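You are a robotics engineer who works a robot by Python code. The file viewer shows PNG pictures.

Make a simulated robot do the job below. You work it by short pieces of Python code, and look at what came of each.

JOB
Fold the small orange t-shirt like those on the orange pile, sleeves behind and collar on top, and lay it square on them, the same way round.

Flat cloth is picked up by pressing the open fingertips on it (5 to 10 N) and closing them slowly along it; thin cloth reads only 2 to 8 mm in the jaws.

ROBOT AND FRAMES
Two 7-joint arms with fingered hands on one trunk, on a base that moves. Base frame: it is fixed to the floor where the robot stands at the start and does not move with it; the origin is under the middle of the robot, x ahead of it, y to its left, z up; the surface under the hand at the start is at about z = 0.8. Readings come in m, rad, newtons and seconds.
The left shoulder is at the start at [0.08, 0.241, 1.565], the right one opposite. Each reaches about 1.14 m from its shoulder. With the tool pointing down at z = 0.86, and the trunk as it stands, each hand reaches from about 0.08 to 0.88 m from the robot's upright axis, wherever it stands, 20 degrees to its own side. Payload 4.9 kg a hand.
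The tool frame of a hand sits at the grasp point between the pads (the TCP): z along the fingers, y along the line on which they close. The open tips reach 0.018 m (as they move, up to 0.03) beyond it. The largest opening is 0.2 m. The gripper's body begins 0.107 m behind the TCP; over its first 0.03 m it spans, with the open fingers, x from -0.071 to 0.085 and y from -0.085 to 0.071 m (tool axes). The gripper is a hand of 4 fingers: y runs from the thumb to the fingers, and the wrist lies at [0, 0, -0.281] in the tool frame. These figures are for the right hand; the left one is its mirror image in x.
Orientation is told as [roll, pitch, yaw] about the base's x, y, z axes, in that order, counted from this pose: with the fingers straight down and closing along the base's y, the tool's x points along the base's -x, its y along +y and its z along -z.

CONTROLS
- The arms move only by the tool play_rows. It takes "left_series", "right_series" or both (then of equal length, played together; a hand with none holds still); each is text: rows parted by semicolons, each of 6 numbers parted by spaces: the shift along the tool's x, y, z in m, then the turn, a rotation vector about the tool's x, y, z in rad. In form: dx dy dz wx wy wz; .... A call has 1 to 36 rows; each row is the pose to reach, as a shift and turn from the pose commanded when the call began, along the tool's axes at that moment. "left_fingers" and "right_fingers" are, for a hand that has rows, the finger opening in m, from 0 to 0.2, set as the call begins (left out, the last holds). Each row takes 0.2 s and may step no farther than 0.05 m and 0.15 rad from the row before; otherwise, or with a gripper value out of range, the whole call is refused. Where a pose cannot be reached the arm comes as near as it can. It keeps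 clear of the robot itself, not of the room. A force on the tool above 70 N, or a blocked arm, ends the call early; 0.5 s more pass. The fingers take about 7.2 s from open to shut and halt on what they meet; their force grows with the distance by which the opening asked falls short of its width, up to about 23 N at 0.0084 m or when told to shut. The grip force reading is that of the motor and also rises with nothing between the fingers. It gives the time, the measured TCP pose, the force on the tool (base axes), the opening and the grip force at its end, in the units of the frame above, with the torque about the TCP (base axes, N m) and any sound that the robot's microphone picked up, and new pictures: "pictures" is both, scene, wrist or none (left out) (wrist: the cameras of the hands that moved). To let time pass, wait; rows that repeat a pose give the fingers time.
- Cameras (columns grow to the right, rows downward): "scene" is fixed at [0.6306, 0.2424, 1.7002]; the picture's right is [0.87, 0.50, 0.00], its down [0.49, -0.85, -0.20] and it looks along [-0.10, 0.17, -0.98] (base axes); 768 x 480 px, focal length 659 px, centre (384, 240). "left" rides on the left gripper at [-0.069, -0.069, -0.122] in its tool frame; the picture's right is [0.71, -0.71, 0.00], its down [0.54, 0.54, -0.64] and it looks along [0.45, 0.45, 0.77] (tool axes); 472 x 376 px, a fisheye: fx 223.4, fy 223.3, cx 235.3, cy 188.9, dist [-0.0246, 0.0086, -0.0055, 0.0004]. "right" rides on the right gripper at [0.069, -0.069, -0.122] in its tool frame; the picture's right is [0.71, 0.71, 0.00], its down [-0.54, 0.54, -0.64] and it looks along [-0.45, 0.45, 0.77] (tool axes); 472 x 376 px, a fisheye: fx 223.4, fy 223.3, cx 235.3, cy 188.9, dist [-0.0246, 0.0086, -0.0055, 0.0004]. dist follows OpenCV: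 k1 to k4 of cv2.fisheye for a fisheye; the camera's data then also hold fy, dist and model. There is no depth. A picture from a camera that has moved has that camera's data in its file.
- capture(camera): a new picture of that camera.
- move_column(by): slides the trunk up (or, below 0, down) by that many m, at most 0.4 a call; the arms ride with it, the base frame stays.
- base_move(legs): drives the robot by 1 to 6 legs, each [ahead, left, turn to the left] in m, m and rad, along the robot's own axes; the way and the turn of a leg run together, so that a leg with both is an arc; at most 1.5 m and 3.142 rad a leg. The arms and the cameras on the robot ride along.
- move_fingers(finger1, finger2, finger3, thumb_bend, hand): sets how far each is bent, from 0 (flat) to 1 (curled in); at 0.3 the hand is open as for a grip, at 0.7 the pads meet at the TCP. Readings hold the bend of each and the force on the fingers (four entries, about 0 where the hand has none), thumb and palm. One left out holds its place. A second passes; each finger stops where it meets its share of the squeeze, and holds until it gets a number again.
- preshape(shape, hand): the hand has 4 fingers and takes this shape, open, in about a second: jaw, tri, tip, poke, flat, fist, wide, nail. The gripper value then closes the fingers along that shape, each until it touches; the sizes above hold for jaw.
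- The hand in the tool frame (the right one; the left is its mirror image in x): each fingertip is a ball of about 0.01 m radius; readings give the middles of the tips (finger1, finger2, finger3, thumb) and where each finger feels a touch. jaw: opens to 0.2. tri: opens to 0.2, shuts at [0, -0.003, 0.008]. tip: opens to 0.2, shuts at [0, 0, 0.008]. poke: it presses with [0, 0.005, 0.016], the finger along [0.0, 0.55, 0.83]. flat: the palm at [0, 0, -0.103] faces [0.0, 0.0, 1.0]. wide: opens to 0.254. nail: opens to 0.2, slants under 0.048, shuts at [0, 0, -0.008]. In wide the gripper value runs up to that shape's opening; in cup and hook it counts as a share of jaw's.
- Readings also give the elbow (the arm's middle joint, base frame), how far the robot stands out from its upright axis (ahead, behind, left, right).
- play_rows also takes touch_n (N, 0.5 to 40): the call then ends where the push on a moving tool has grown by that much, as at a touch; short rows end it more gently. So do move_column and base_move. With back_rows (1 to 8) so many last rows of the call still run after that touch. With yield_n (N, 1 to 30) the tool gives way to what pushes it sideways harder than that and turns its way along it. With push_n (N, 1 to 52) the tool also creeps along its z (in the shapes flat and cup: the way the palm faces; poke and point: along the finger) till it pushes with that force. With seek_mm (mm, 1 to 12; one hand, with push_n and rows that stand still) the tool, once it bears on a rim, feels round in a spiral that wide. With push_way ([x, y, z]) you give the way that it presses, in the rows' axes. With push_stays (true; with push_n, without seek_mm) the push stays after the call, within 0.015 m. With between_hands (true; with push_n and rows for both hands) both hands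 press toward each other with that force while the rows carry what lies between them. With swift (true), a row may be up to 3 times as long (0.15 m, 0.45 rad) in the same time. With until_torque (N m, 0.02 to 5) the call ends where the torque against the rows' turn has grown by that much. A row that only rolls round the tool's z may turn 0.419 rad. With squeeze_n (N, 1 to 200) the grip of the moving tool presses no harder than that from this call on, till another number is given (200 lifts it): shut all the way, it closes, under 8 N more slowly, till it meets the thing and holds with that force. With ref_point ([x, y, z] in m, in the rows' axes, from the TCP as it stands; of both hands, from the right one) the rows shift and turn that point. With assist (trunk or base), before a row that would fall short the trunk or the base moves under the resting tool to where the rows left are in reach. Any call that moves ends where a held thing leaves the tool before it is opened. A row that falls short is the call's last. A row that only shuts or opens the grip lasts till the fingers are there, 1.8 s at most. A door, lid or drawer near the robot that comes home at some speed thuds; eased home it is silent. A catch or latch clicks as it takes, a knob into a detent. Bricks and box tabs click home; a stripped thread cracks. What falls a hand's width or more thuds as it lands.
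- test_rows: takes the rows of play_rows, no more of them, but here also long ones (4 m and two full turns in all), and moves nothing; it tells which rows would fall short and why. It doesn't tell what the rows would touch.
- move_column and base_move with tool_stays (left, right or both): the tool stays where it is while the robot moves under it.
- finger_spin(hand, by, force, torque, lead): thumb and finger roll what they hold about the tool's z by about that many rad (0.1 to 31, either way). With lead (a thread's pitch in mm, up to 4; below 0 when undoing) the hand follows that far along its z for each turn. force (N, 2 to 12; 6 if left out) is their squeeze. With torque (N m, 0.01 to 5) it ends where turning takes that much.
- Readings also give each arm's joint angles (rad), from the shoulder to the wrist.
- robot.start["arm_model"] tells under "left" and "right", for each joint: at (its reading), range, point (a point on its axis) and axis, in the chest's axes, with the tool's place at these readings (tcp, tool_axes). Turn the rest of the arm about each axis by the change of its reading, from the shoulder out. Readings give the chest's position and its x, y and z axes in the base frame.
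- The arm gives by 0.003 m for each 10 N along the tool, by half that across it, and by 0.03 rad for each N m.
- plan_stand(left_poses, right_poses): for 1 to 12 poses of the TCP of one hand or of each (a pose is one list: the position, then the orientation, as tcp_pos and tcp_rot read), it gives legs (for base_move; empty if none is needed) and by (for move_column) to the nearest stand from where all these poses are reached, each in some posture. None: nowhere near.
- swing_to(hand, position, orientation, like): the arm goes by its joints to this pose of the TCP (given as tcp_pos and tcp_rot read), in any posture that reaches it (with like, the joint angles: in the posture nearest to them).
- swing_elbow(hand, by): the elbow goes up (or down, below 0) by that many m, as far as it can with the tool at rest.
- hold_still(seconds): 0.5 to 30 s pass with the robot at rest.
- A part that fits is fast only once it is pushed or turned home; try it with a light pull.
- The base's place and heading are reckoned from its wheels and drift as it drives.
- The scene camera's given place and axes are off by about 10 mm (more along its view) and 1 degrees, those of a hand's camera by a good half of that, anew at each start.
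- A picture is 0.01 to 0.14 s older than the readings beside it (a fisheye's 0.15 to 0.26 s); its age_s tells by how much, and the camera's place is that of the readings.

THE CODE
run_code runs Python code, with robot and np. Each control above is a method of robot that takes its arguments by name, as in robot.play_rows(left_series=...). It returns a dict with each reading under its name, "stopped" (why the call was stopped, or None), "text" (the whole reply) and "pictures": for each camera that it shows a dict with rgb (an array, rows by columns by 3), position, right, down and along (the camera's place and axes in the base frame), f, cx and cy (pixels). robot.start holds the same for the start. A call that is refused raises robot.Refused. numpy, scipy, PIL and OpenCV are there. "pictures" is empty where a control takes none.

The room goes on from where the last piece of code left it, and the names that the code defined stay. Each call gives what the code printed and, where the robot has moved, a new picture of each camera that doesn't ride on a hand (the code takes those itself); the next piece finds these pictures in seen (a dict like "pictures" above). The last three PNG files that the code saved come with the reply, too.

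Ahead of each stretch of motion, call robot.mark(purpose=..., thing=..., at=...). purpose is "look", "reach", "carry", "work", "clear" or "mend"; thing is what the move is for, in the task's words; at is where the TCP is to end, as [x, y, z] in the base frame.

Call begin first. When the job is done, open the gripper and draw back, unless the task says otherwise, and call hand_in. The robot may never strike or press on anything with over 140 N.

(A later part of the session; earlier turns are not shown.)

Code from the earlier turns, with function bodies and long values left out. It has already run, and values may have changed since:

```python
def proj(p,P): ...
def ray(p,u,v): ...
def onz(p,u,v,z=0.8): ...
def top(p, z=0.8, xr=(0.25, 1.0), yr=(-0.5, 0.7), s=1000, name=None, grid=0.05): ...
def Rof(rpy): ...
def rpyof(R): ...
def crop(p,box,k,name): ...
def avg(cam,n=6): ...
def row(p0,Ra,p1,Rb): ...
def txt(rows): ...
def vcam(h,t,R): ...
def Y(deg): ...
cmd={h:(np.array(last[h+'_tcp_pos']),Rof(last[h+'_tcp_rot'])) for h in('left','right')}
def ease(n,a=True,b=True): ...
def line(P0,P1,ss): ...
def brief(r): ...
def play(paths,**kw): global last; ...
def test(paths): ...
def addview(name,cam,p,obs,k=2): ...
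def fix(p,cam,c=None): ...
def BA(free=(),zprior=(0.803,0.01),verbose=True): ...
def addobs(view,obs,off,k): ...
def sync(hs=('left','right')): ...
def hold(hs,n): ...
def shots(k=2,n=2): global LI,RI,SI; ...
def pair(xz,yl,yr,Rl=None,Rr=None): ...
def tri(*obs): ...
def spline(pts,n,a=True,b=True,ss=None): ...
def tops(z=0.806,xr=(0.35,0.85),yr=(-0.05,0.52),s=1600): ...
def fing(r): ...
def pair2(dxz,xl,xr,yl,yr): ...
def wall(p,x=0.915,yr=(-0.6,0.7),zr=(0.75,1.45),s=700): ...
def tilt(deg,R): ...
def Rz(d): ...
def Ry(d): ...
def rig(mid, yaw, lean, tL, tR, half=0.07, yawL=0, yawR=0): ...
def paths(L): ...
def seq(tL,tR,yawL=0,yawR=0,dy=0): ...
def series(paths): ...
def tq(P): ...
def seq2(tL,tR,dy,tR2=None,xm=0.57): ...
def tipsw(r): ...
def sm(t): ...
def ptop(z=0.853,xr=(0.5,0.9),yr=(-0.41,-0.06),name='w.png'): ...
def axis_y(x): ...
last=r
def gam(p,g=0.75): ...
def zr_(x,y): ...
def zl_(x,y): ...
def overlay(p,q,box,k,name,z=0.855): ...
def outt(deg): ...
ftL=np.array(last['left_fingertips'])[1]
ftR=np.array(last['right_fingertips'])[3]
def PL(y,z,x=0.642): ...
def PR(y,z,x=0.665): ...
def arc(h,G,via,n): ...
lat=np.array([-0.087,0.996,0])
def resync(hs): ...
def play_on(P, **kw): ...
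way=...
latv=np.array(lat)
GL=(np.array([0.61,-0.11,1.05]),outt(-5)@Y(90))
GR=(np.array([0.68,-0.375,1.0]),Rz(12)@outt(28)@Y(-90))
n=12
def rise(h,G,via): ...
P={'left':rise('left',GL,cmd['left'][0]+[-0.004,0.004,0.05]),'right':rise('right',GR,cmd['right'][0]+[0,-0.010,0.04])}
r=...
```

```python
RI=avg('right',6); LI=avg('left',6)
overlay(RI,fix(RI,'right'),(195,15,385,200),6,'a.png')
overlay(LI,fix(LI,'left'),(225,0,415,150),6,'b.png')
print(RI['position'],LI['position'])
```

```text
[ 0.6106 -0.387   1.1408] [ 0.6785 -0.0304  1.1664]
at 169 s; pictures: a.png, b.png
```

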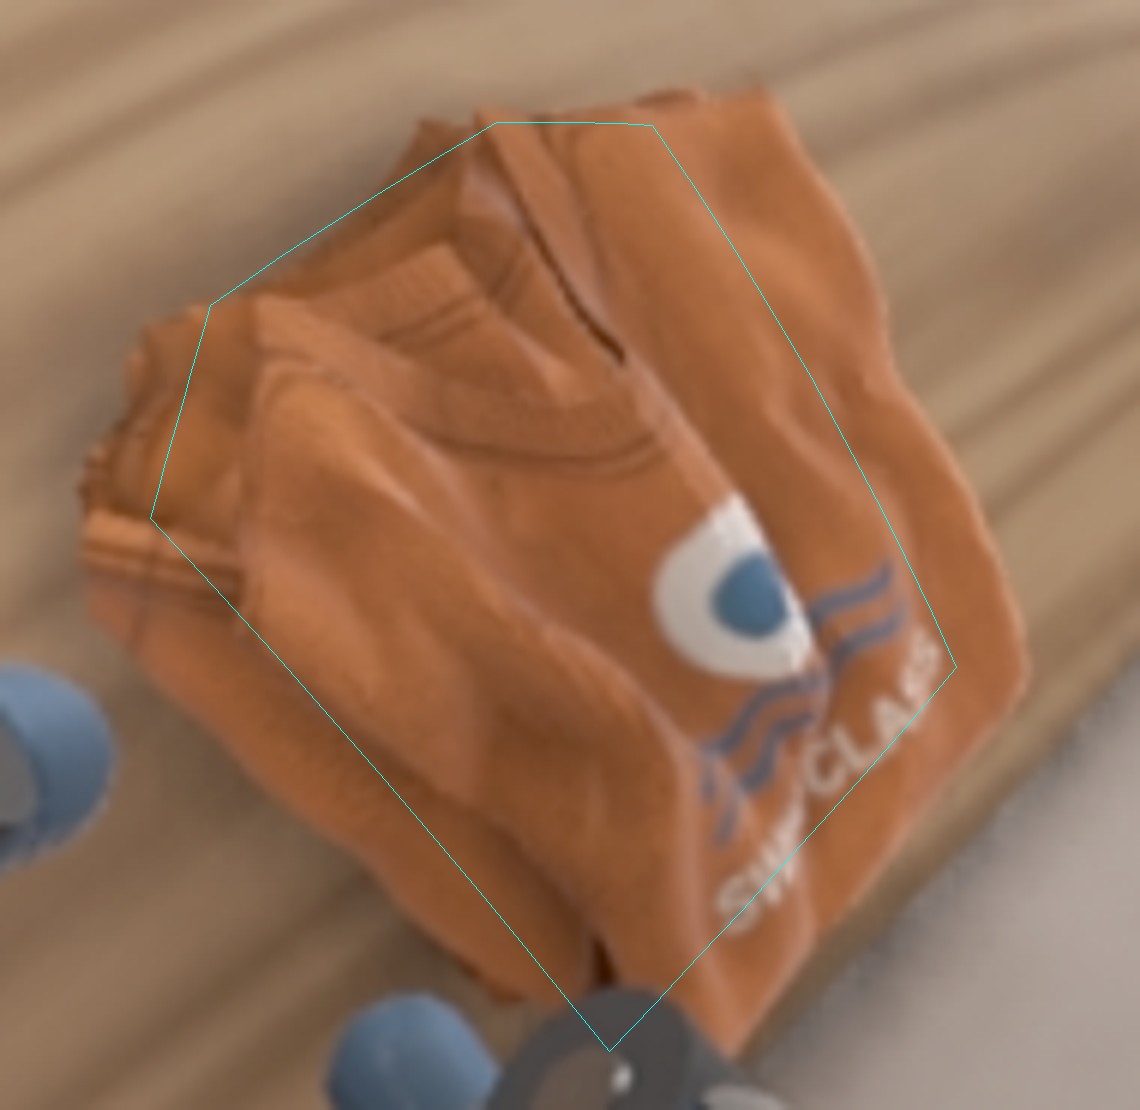

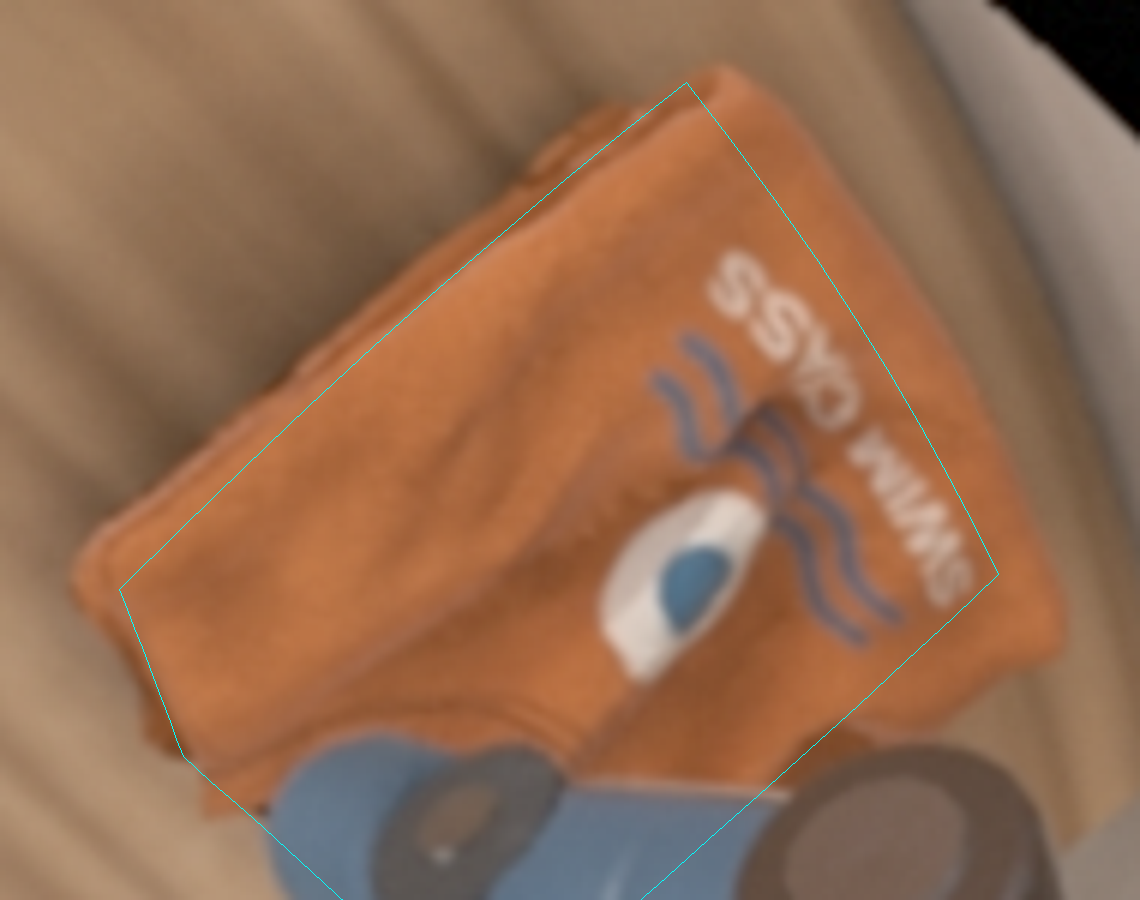

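```python
qR=fix(RI,'right'); qL=fix(LI,'left')
fr=lambda u,v:(qR,195+u/6-0.5,15+v/6-0.5); fl=lambda u,v:(qL,225+u/6-0.5,v/6-0.5)
for nm,a,b in [('logo',(755,598),(697,585)),('near left',(765,92),(75,578)),('far left',(1025,680),(722,68)),('collar L tip',(478,110),(205,815)),('S end',(925,660),(735,280)),('S start',(735,905),(945,590)),('wave L',(890,568),(655,378))]:
    print(nm,tri(fr(*a),fl(*b)))
for z in (0.86,0.875,0.89):
    print(z)
    print(' hem edge',[onz(*fr(*p),z).round(3)[:2].tolist() for p in [(85,600),(150,685),(260,780),(380,880),(470,970)]])
    print(' top edge',[onz(*fr(*p),z).round(3)[:2].tolist() for p in [(240,630),(330,710),(470,810),(590,920)]])
    print(' flap hem',[onz(*fr(*p),z).round(3)[:2].tolist() for p in [(90,515),(240,550)]])
top(gam(qR),z=0.875,xr=(0.57,0.86),yr=(-0.37,-0.09),s=3500,name='a.png',grid=0.02)
print(ftL,ftR); fing(last)
```

```text
logo (array([ 0.7278, -0.2131,  0.8889]), [0.0003, 0.0003])
near left (array([ 0.6216, -0.1192,  0.8819]), [0.0015, 0.0015])
far left (array([ 0.8118, -0.1208,  0.8772]), [0.0017, 0.0017])
collar L tip (array([ 0.5946, -0.1933,  0.865 ]), [0.0006, 0.0006])
S end (array([ 0.7803, -0.1611,  0.8805]), [0.0001, 0.0001])
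S start (array([ 0.7885, -0.2593,  0.8892]), [0.0003, 0.0003])
wave L (array([ 0.7475, -0.1655,  0.887 ]), [0.0002, 0.0002])
0.86
 hem edge [[0.639, -0.342], [0.663, -0.342], [0.696, -0.335], [0.734, -0.325], [0.769, -0.319]]
 top edge [[0.666, -0.318], [0.693, -0.312], [0.735, -0.297], [0.782, -0.285]]
 flap hem [[0.625, -0.33], [0.651, -0.307]]
0.875
 hem edge [[0.637, -0.344], [0.66, -0.344], [0.691, -0.338], [0.727, -0.329], [0.76, -0.323]]
 top edge [[0.662, -0.322], [0.689, -0.316], [0.728, -0.302], [0.772, -0.29]]
 flap hem [[0.624, -0.333], [0.649, -0.312]]
0.89
 hem edge [[0.635, -0.347], [0.656, -0.347], [0.686, -0.341], [0.72, -0.332], [0.752, -0.327]]
 top edge [[0.659, -0.326], [0.684, -0.32], [0.721, -0.307], [0.763, -0.296]]
 flap hem [[0.622, -0.336], [0.646, -0.316]]
[0.0004 0.0194 0.0073] [ 0.     -0.0446  0.0082]
[0.2, 0.66, 1.0, 0.56] [[-0.1247, -0.0002, 0.0004], [-0.0001, 0.0199, 0.0084], [-0.0261, -0.0005, -0.0568], [0.0004, -0.0442, 0.0076]] 
 [1.0, 0.66, 0.48, 0.56] [[-0.0259, -0.0002, -0.0573], [0.0001, 0.0198, 0.0071], [-0.0647, 0.0002, 0.0084], [0.0006, -0.0453, 0.0082]]
at 169 s; pictures: a.png
```

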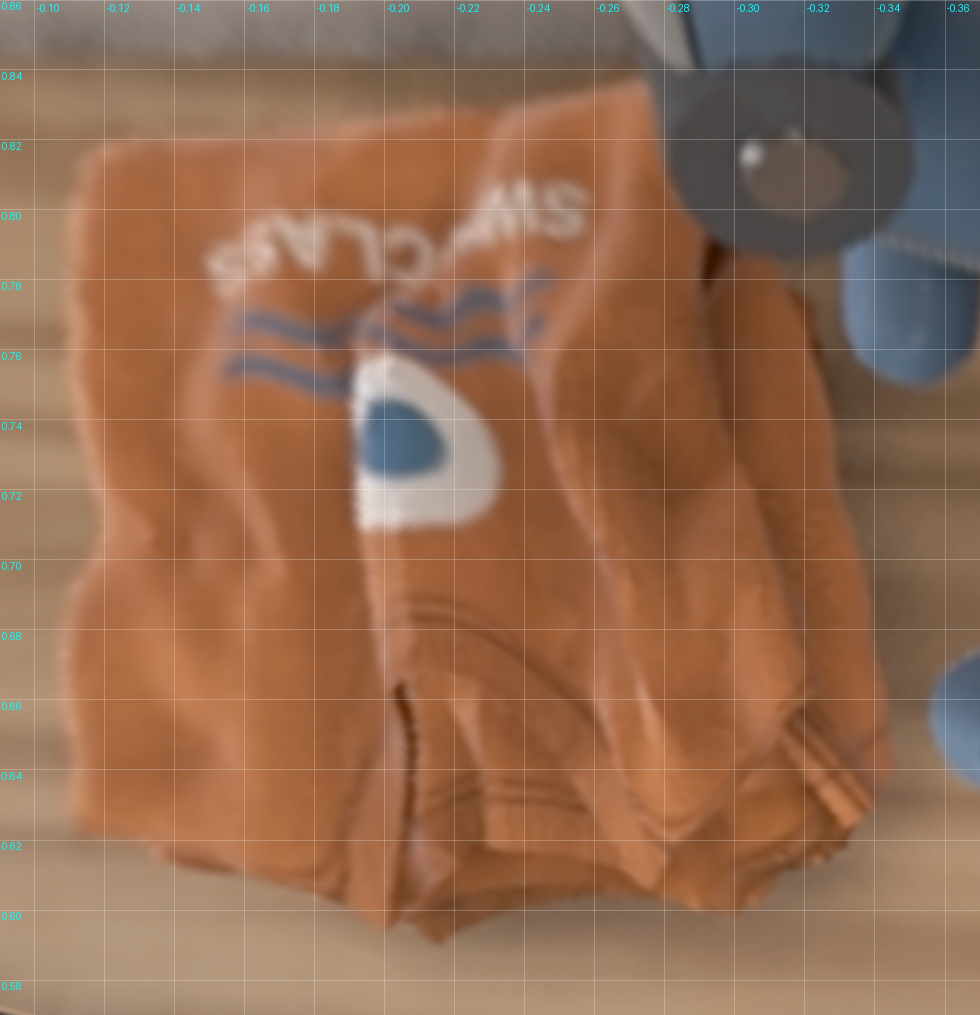

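```python
RH=Rz(7)@outt(25)@Y(-90)
thb=np.array([0.0006,-0.0453,0.0082]); f2=np.array([0.0001,0.0198,0.0071]); f3=np.array([-0.0647,0.0002,0.0084])
atT=lambda p,R=RH:np.asarray(p)-R@thb
A=atT([0.678,-0.337,0.890]); A1=atT([0.678,-0.330,0.8815]); A2=atT([0.676,-0.312,0.879])
for q in (A,A1,A2): print([(q+RH@v).round(3).tolist() for v in (thb,f2,f3)])
P1=arc('right',(A,RH),A+[0.002,-0.010,0.045],8)
P1=[P1[i] for i in range(len(P1))]
P2=[(A1,RH)]+line((A1,RH),(A2,RH),ease(4,a=False))
P={'right':P1[:-1]+[((A*0.7+A1*0.3),RH)]+P2}
print(np.array([p for p,_ in P['right']]).round(3).tolist())
robot.mark(purpose='reach',thing='small orange t-shirt',at=A2.tolist())
if tq(P):
    r=play(P); tipsw(r); shots()
```

```text
[[0.678, -0.337, 0.89], [0.743, -0.33, 0.891], [0.73, -0.39, 0.862]]
[[0.678, -0.33, 0.882], [0.743, -0.323, 0.882], [0.73, -0.383, 0.854]]
[[0.676, -0.312, 0.879], [0.741, -0.305, 0.88], [0.728, -0.365, 0.851]]
[[0.683, -0.373, 0.997], [0.693, -0.368, 0.989], [0.707, -0.36, 0.976], [0.72, -0.351, 0.957], [0.726, -0.343, 0.935], [0.726, -0.339, 0.915], [0.724, -0.336, 0.902], [0.723, -0.333, 0.895], [0.723, -0.328, 0.889], [0.723, -0.322, 0.888], [0.722, -0.316, 0.887], [0.722, -0.312, 0.886], [0.721, -0.31, 0.886]]
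['every row is in reach']
t 171.9 stopped: None
  left [0.6094, -0.1102, 1.0507] [-0.1  5.1 90.1] F [1.5, -0.9, 0.9] open 0.1177 grip 0.0 ff [0.0, 0.0, 0.0, 0.0, 0.0, 0.1]
  right [0.7214, -0.3113, 0.8866] [  0.2  24.9 -82.9] F [0.8, -3.6, 1.2] open 0.0681 grip 0.0 ff [0.0, 0.0, 0.0, 0.0, 0.0, 0.2]
  > right joints allow a turn about the tool's z of: [2.443, -3.316]
  wall 10.5
left [[0.6095, 0.014, 1.0392], [0.5895, -0.1109, 1.0423], [0.6097, -0.0792, 1.105], [0.6536, -0.1112, 1.0433]]
right [[0.7269, -0.3586, 0.9276], [0.7407, -0.3058, 0.8803], [0.7284, -0.366, 0.8517], [0.676, -0.3128, 0.8793]]
at 172 s; pictures: scene, cR.png, cL.png
```

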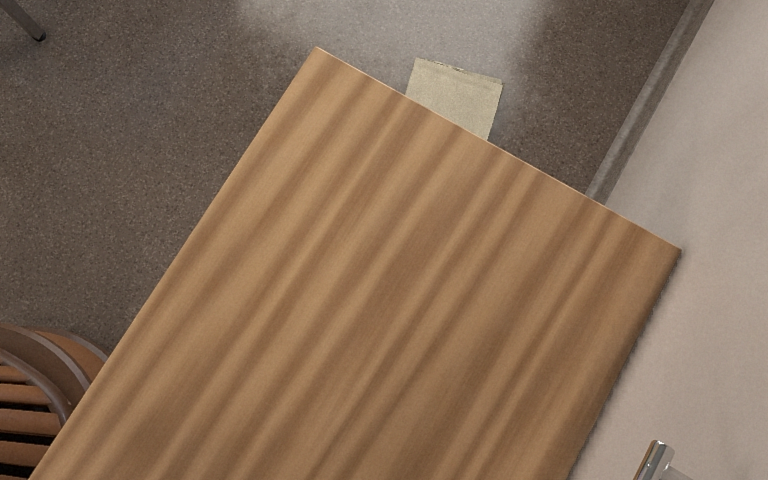

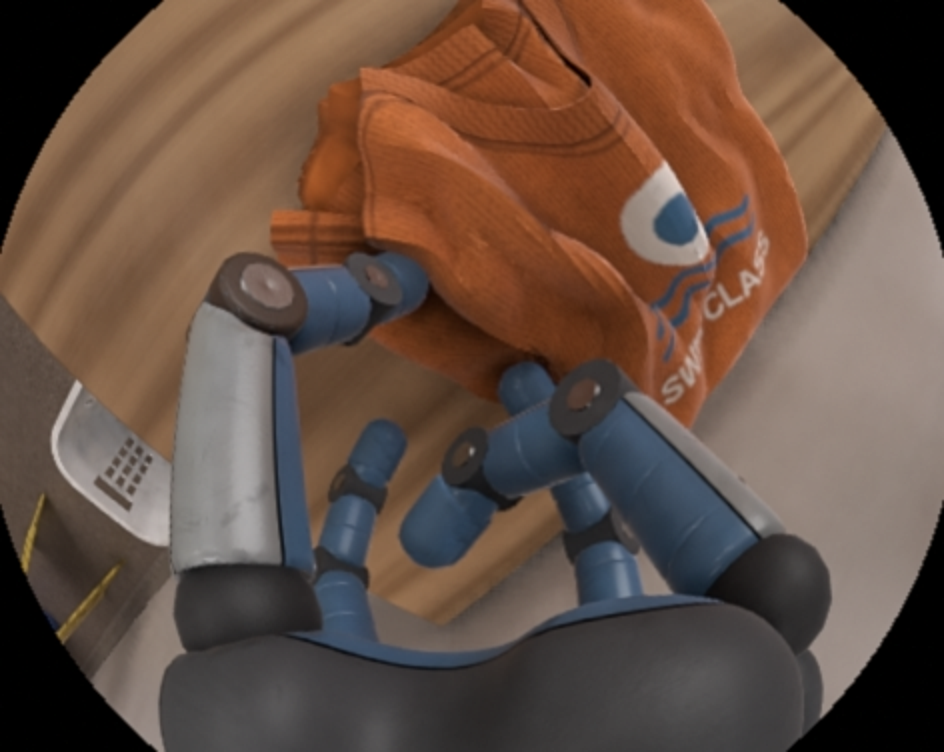

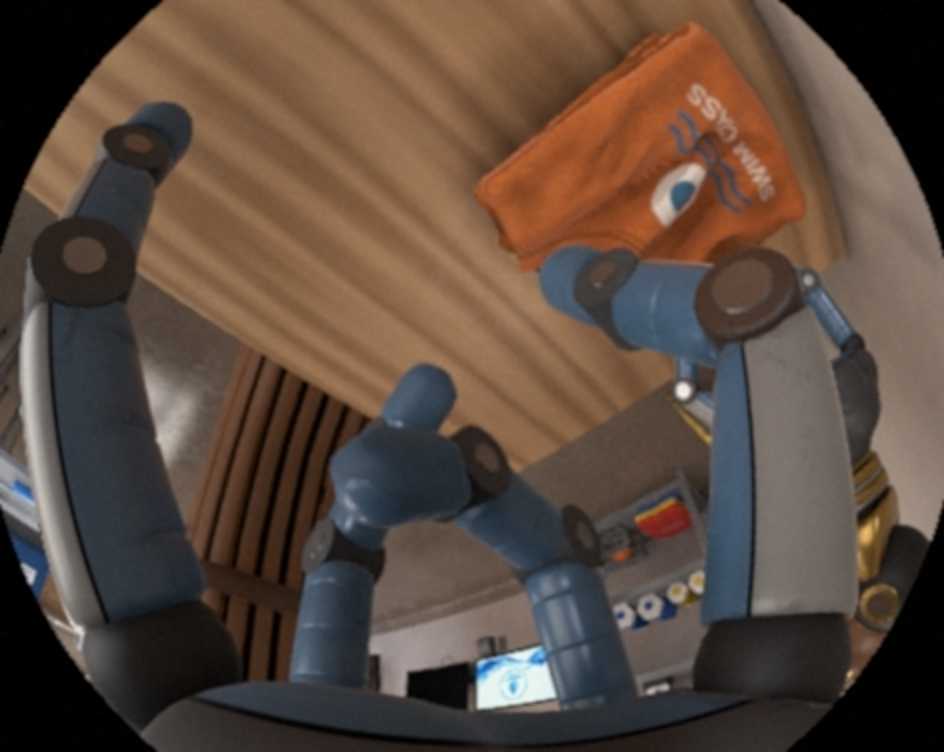

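```python
wayH=(RH.T@np.array([0,0,-1.])).round(3).tolist()
G=(cmd['right'][0]+np.array([-0.005,0.026,0.0]),RH)
robot.mark(purpose='work',thing='small orange t-shirt',at=G[0].tolist())
r=play({'right':line(cmd['right'],G,ease(10))},push_n=5,push_way=wayH)
sync(('right',)); tipsw(r); shots()
top(gam(fix(RI,'right')),z=0.872,xr=(0.57,0.86),yr=(-0.37,-0.09),s=3000,name='a.png',grid=0.02)
```

```text
t 174.5 stopped: None
  left [0.6092, -0.1104, 1.0508] [-0.1  5.1 90.1] F [1.5, -1.0, 0.8] open 0.1177 grip 0.0 ff [0.0, 0.1, 0.1, 0.1, 0.0, 0.0]
  right [0.7171, -0.2865, 0.884] [  0.   24.9 -82.9] F [0.8, -4.9, 4.7] open 0.0673 grip 0.1 ff [0.1, 0.0, 0.0, 0.0, 0.0, 0.0]
  > right joints allow a turn about the tool's z of: [2.443, -3.491]
  wall 28.0
left [[0.6093, 0.0138, 1.0393], [0.5893, -0.1111, 1.0424], [0.6095, -0.0794, 1.1051], [0.6534, -0.1114, 1.0434]]
right [[0.7228, -0.3338, 0.925], [0.7339, -0.2813, 0.8779], [0.7241, -0.3412, 0.8491], [0.6732, -0.289, 0.8772]]
at 175 s; pictures: scene, cR.png, cL.png, a.png
```

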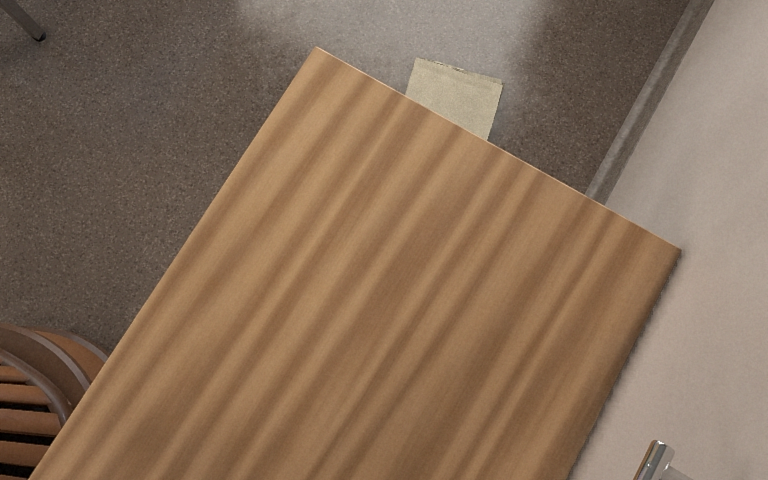

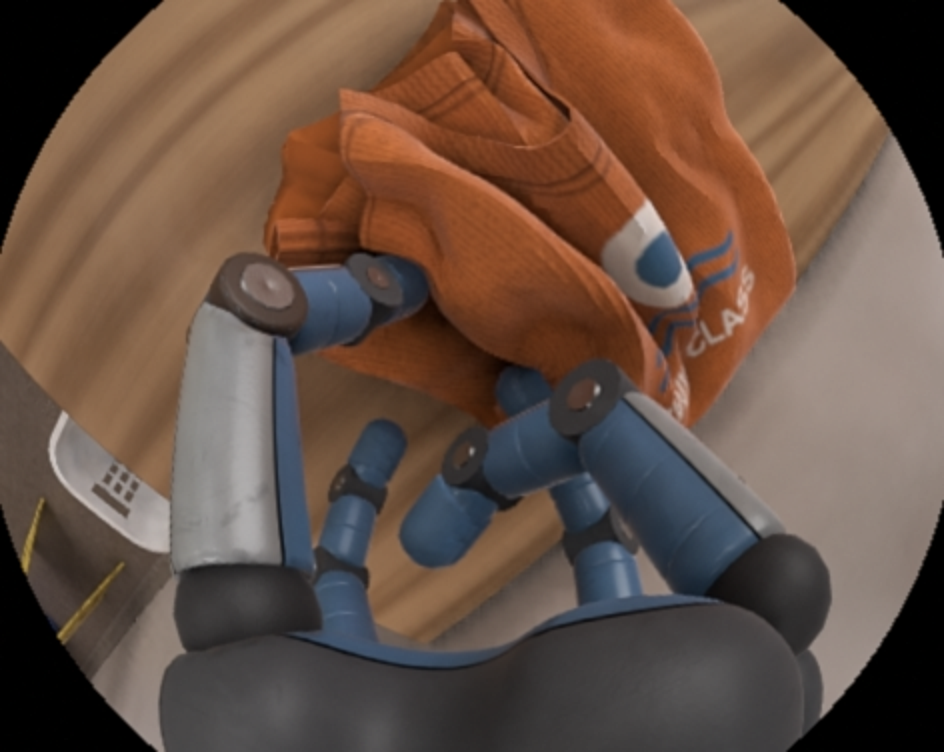

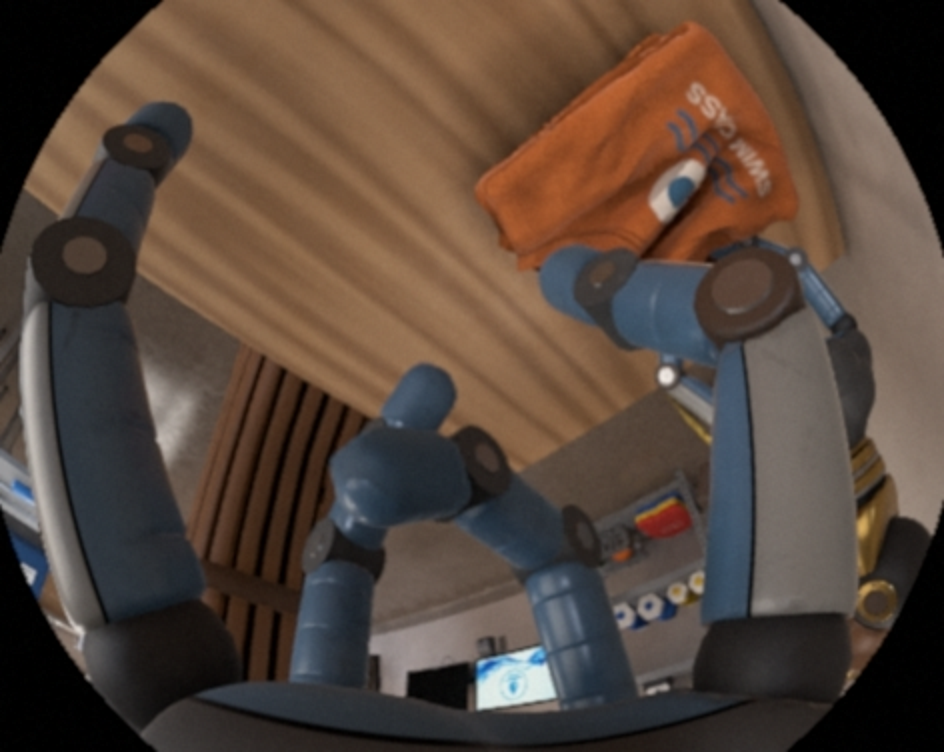

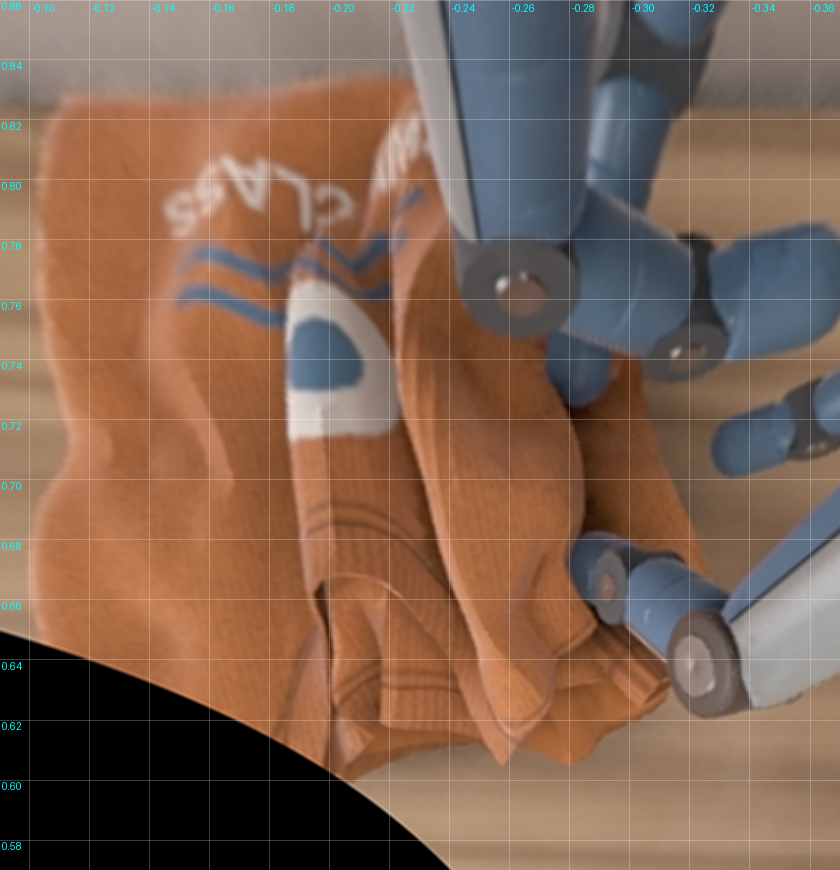

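```python
pf=cmd['right'][0]+RH@f2
RH2=Rz(-8)@RH
G=(pf+np.array([0,0.002,0])-RH2@f2,RH2)
robot.mark(purpose='work',thing='small orange t-shirt',at=G[0].tolist())
r=play({'right':line(cmd['right'],G,ease(5))},push_n=5,push_way=wayH)
sync(('right',)); tipsw(r); shots()
top(gam(fix(RI,'right')),z=0.872,xr=(0.57,0.86),yr=(-0.37,-0.09),s=3000,name='a.png',grid=0.02)
```

```text
t 175.9 stopped: None
  left [0.6093, -0.1104, 1.0508] [-0.1  5.1 90.1] F [1.5, -1.0, 0.9] open 0.1177 grip 0.1 ff [0.0, 0.1, 0.1, 0.1, 0.0, 0.1]
  right [0.7156, -0.281, 0.8841] [  0.   25.2 -91. ] F [1.2, -2.9, 5.6] open 0.0673 grip 0.1 ff [0.0, 0.1, 0.0, 0.0, 0.0, 0.1]
  > right joints allow a turn about the tool's z of: [2.269, -3.665]
  wall 13.7
left [[0.6094, 0.0138, 1.0393], [0.5894, -0.1111, 1.0424], [0.6096, -0.0794, 1.1051], [0.6535, -0.1114, 1.0434]]
right [[0.7146, -0.3288, 0.9249], [0.733, -0.2782, 0.878], [0.7149, -0.336, 0.8489], [0.6718, -0.2773, 0.8773]]
at 176 s; pictures: scene, cR.png, cL.png, a.png
```

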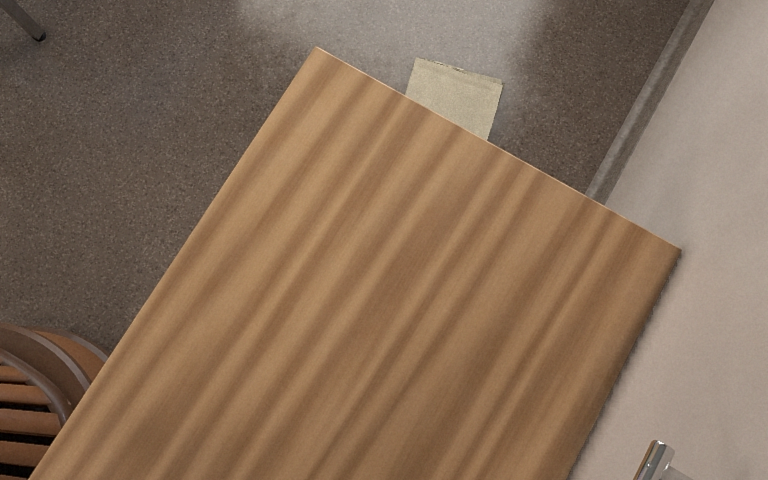

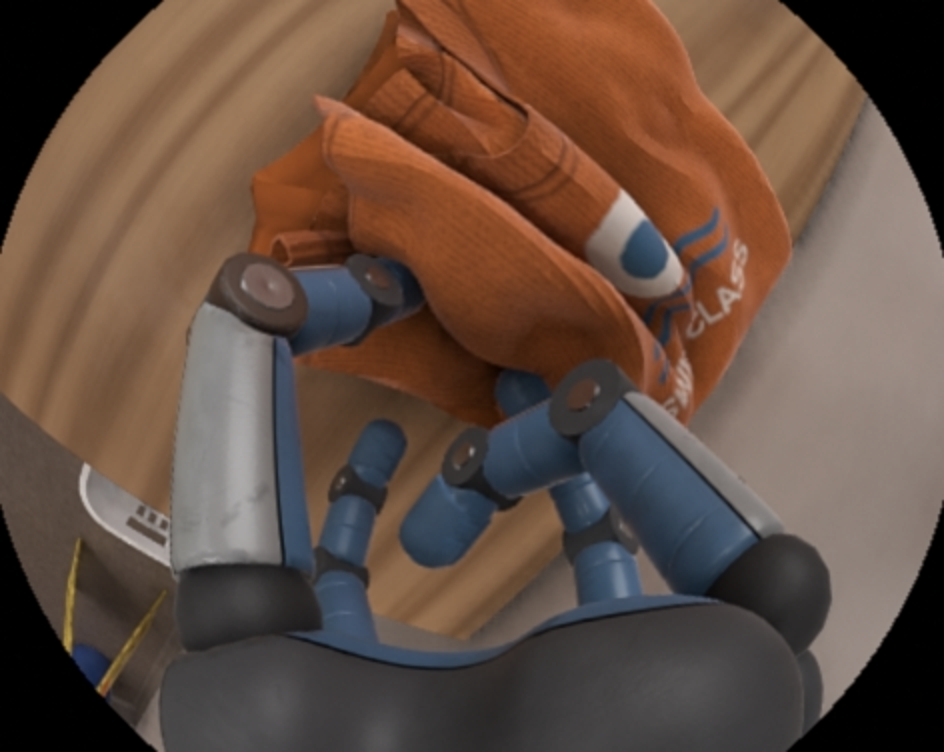

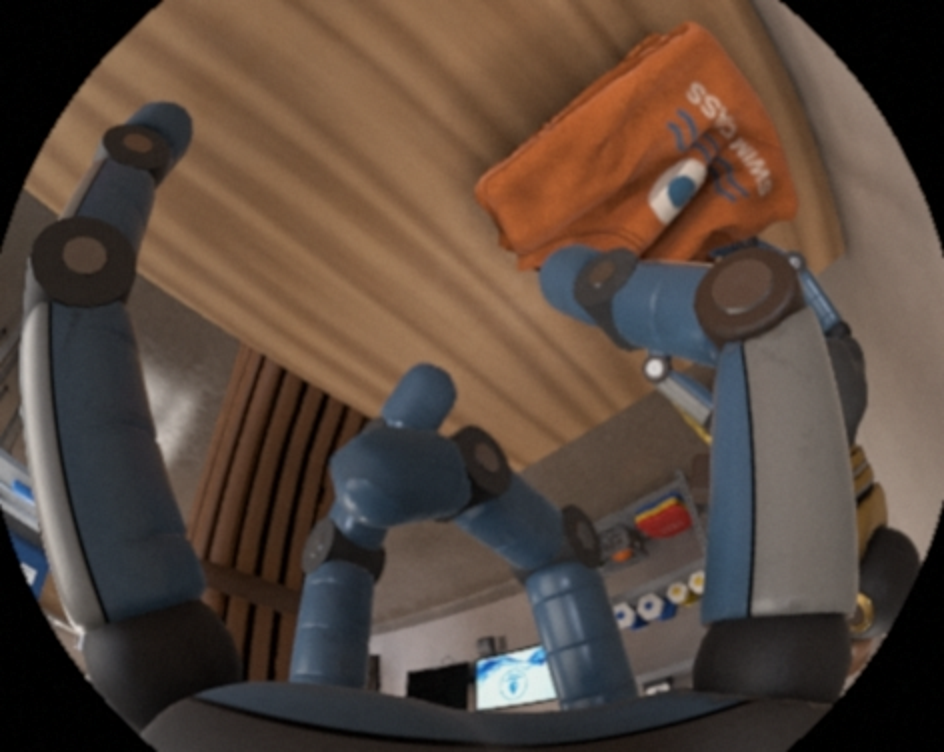

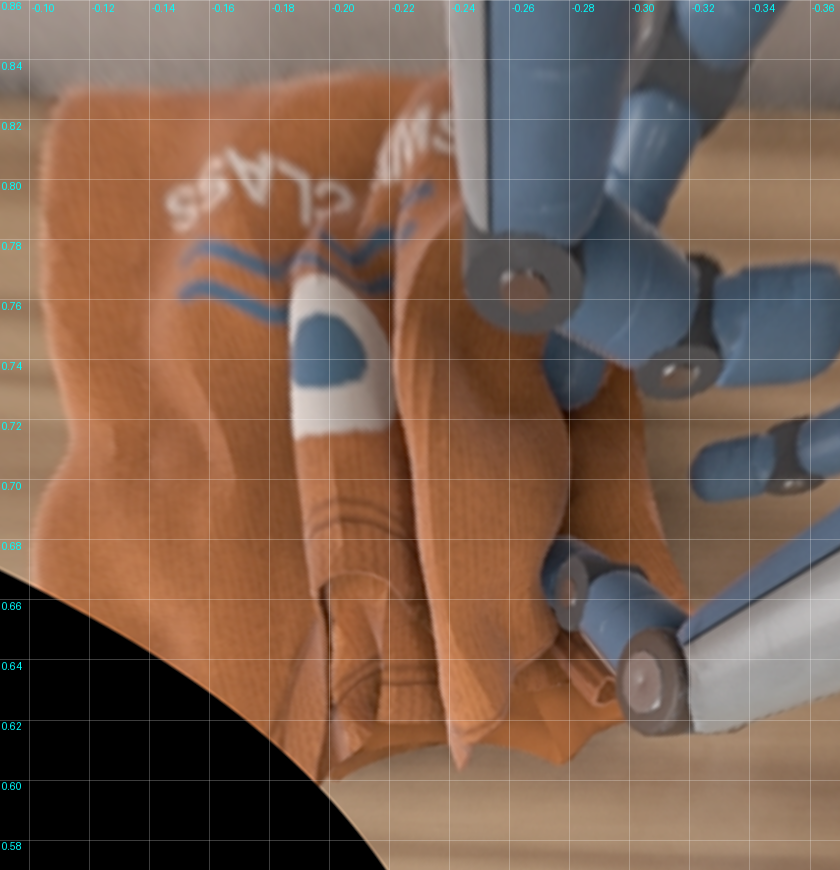

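```python
p0=cmd['right'][0]
offs=[(0,0,0.003),(0,0,0.008),(0,-0.003,0.014),(0,-0.010,0.021),(-0.002,-0.022,0.031),(-0.006,-0.036,0.045),(-0.010,-0.048,0.060),(-0.013,-0.055,0.072),(-0.014,-0.058,0.078)]
rs=line(cmd['right'],(p0,RH),[0,0,0,0.1,0.3,0.55,0.78,0.93,1])
P={'right':[(p0+np.array(o),q[1]) for o,q in zip(offs,rs)]}
robot.mark(purpose='clear',thing='small orange t-shirt',at=P['right'][-1][0].tolist())
r=play_on(P); shots(n=4)
top(gam(fix(RI,'right')),z=0.875,xr=(0.57,0.86),yr=(-0.37,-0.09),s=3000,name='a.png',grid=0.02)
```

```text
t 177.5 stopped: stopped in row 6 (right hand): the held thing left the tool; the commanded pose is now the measured one
  left [0.6092, -0.1107, 1.0509] [-0.1  5.1 90.1] F [1.2, -0.6, 0.8] open 0.1177 grip 0.2 ff [0.0, 0.0, 0.0, 0.0, 0.1, 0.0]
  right [0.7102, -0.3134, 0.9239] [ -0.1  25.1 -87.1] F [2.2, -0.8, -0.5] open 0.0681 grip 0.1 ff [0.0, 0.0, 0.0, 0.0, 0.0, 0.0]
  > right joints allow a turn about the tool's z of: [2.269, -3.665]
  > stopped in row 6 (right hand): the held thing left the tool; the commanded pose is now the measured one
  wall 14.9
t 178.4 stopped: None
  left [0.6096, -0.1099, 1.0506] [-0.1  5.1 90.1] F [0.6, 0.3, 0.8] open 0.1177 grip 0.1 ff [0.0, 0.0, 0.0, 0.0, 0.0, 0.0]
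  right [0.7012, -0.3383, 0.9617] [  0.2  25.2 -82.9] F [1.0, -1.6, 0.8] open 0.0681 grip 0.1 ff [0.1, 0.1, 0.1, 0.0, 0.1, 0.0]
  > right joints allow a turn about the tool's z of: [2.443, -3.491]
  wall 4.7
at 178 s; pictures: scene, cR.png, cL.png, a.png
```

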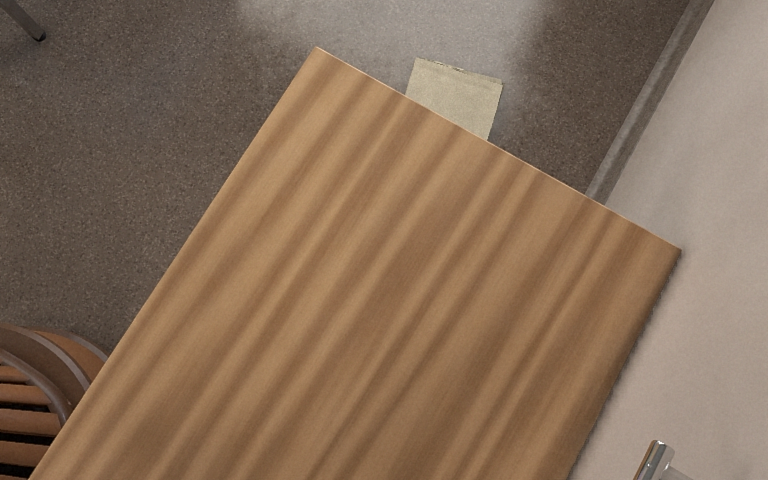

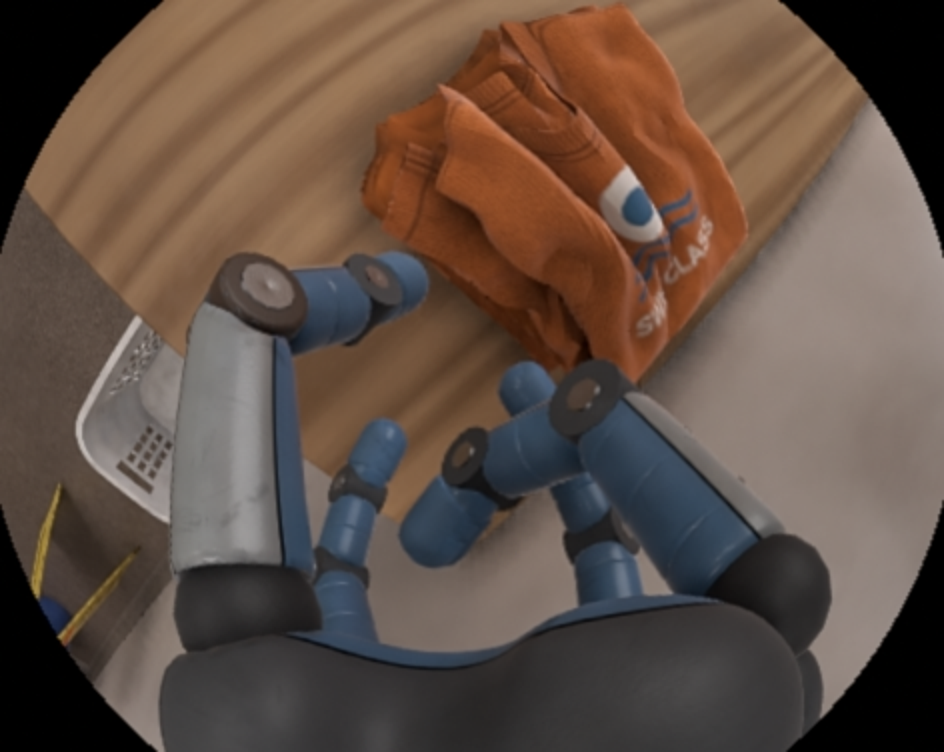

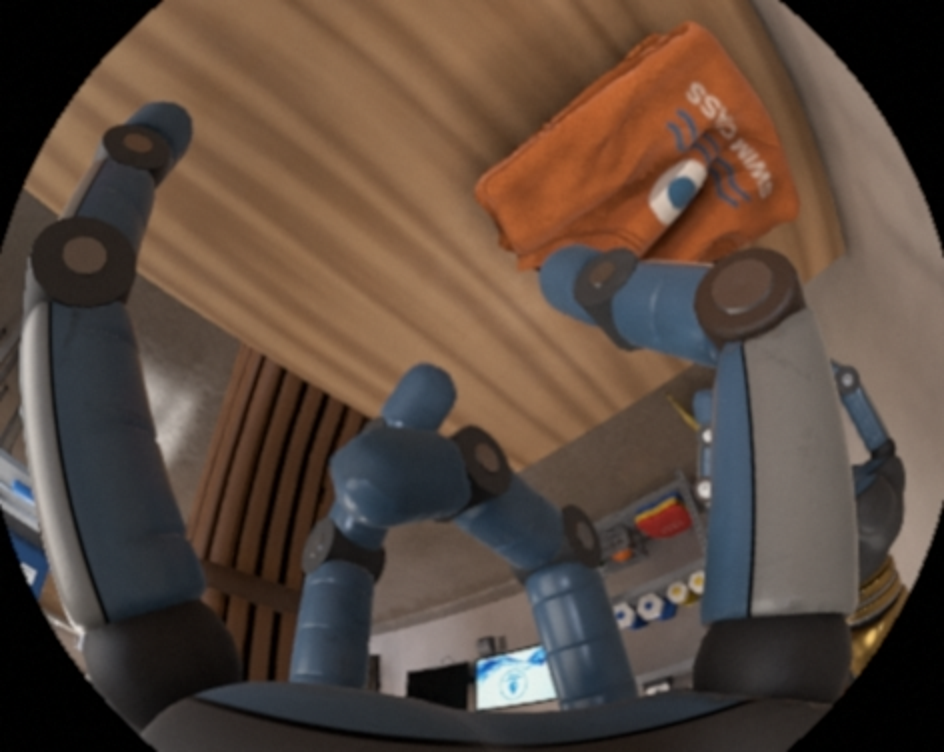

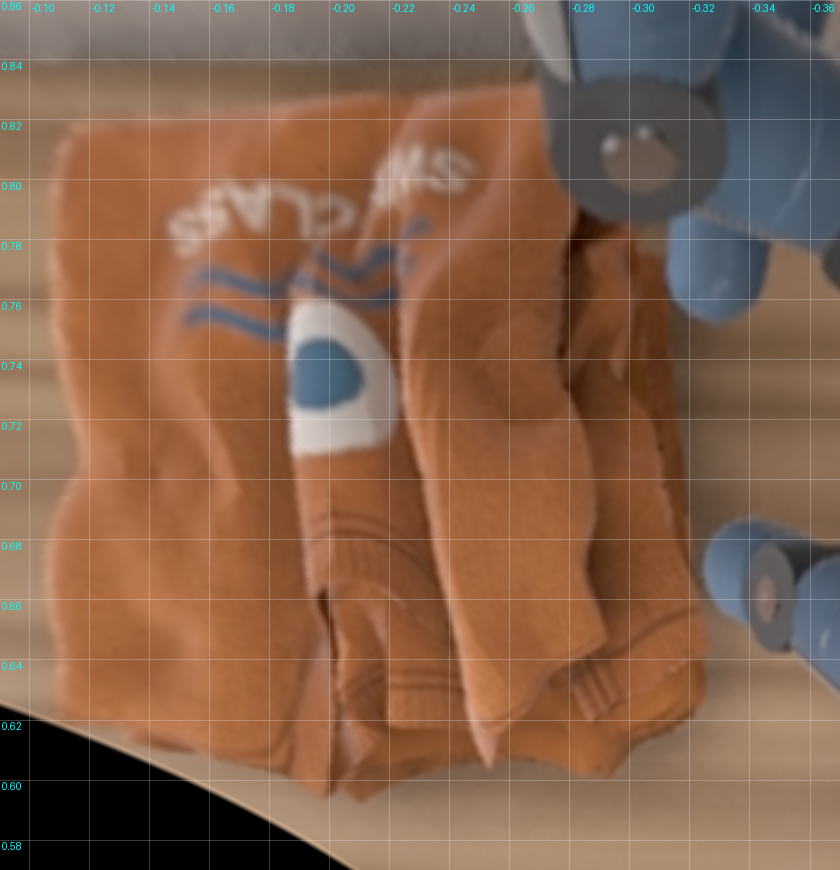

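```python
RS=Rz(4)@outt(15)@Y(-90)
S=lambda y,z,x=0.662:(atT([x,y,z],RS),RS)
pts=[S(-0.259,0.912),S(-0.263,0.901),S(-0.269,0.892),S(-0.276,0.8875),S(-0.284,0.886),S(-0.292,0.886),S(-0.298,0.886),S(-0.301,0.886)]
pre=arc('right',S(-0.259,0.926),np.array([0.706,-0.285,0.958]),7)
# flow into the stroke without a stop
pre=spline([cmd['right'][0],np.array([0.704,-0.295,0.957]),S(-0.259,0.926)[0]],6,ss=ease(6,b=False)*0.35+ease(6)*0.65)
rs=line(cmd['right'],S(0,0),ease(6))
P={'right':[(p,q[1]) for p,q in zip(pre,rs)]+pts}
for p,R in P['right']: print([(p+R@v).round(3).tolist() for v in (thb,f2,f3)])
robot.mark(purpose='work',thing='small orange t-shirt',at=pts[-1][0].tolist())
if tq(P):
    r=play_on(P); tipsw(r); shots()
    top(gam(fix(RI,'right')),z=0.88,xr=(0.57,0.86),yr=(-0.37,-0.09),s=3000,name='a.png',grid=0.02)
```

```text
[[0.656, -0.336, 0.955], [0.721, -0.329, 0.956], [0.709, -0.389, 0.928]]
[[0.657, -0.322, 0.954], [0.722, -0.316, 0.955], [0.709, -0.377, 0.929]]
[[0.658, -0.303, 0.952], [0.723, -0.297, 0.952], [0.709, -0.359, 0.929]]
[[0.66, -0.283, 0.944], [0.725, -0.279, 0.944], [0.71, -0.342, 0.924]]
[[0.661, -0.268, 0.933], [0.726, -0.264, 0.934], [0.711, -0.328, 0.915]]
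[[0.662, -0.259, 0.926], [0.727, -0.255, 0.927], [0.712, -0.319, 0.909]]
[[0.662, -0.259, 0.912], [0.727, -0.255, 0.913], [0.712, -0.319, 0.895]]
[[0.662, -0.263, 0.901], [0.727, -0.259, 0.902], [0.712, -0.323, 0.884]]
[[0.662, -0.269, 0.892], [0.727, -0.265, 0.893], [0.712, -0.329, 0.875]]
[[0.662, -0.276, 0.888], [0.727, -0.272, 0.888], [0.712, -0.336, 0.87]]
[[0.662, -0.284, 0.886], [0.727, -0.28, 0.887], [0.712, -0.344, 0.869]]
[[0.662, -0.292, 0.886], [0.727, -0.288, 0.887], [0.712, -0.352, 0.869]]
[[0.662, -0.298, 0.886], [0.727, -0.294, 0.887], [0.712, -0.358, 0.869]]
[[0.662, -0.301, 0.886], [0.727, -0.297, 0.887], [0.712, -0.361, 0.869]]
['every row is in reach']
t 181.7 stopped: None
  left [0.6094, -0.1099, 1.0506] [-0.1  5.2 90.1] F [1.2, -0.4, 0.9] open 0.1177 grip 0.0 ff [0.1, 0.0, 0.0, 0.0, 0.0, 0.0]
  right [0.7074, -0.2999, 0.894] [  0.   15.2 -86.1] F [-0.8, -0.3, 0.8] open 0.0681 grip 0.1 ff [0.1, 0.0, 0.1, 0.0, 0.0, 0.0]
  > right joints allow a turn about the tool's z of: [2.269, -3.665]
  wall 23.2
left [[0.6093, 0.0142, 1.0389], [0.5895, -0.1106, 1.0422], [0.6097, -0.0787, 1.1048], [0.6536, -0.1109, 1.0432]]
right [[0.7099, -0.3398, 0.9425], [0.7272, -0.2951, 0.8865], [0.7117, -0.36, 0.8689], [0.6623, -0.3014, 0.886]]
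at 182 s; pictures: scene, cR.png, cL.png, a.png
```

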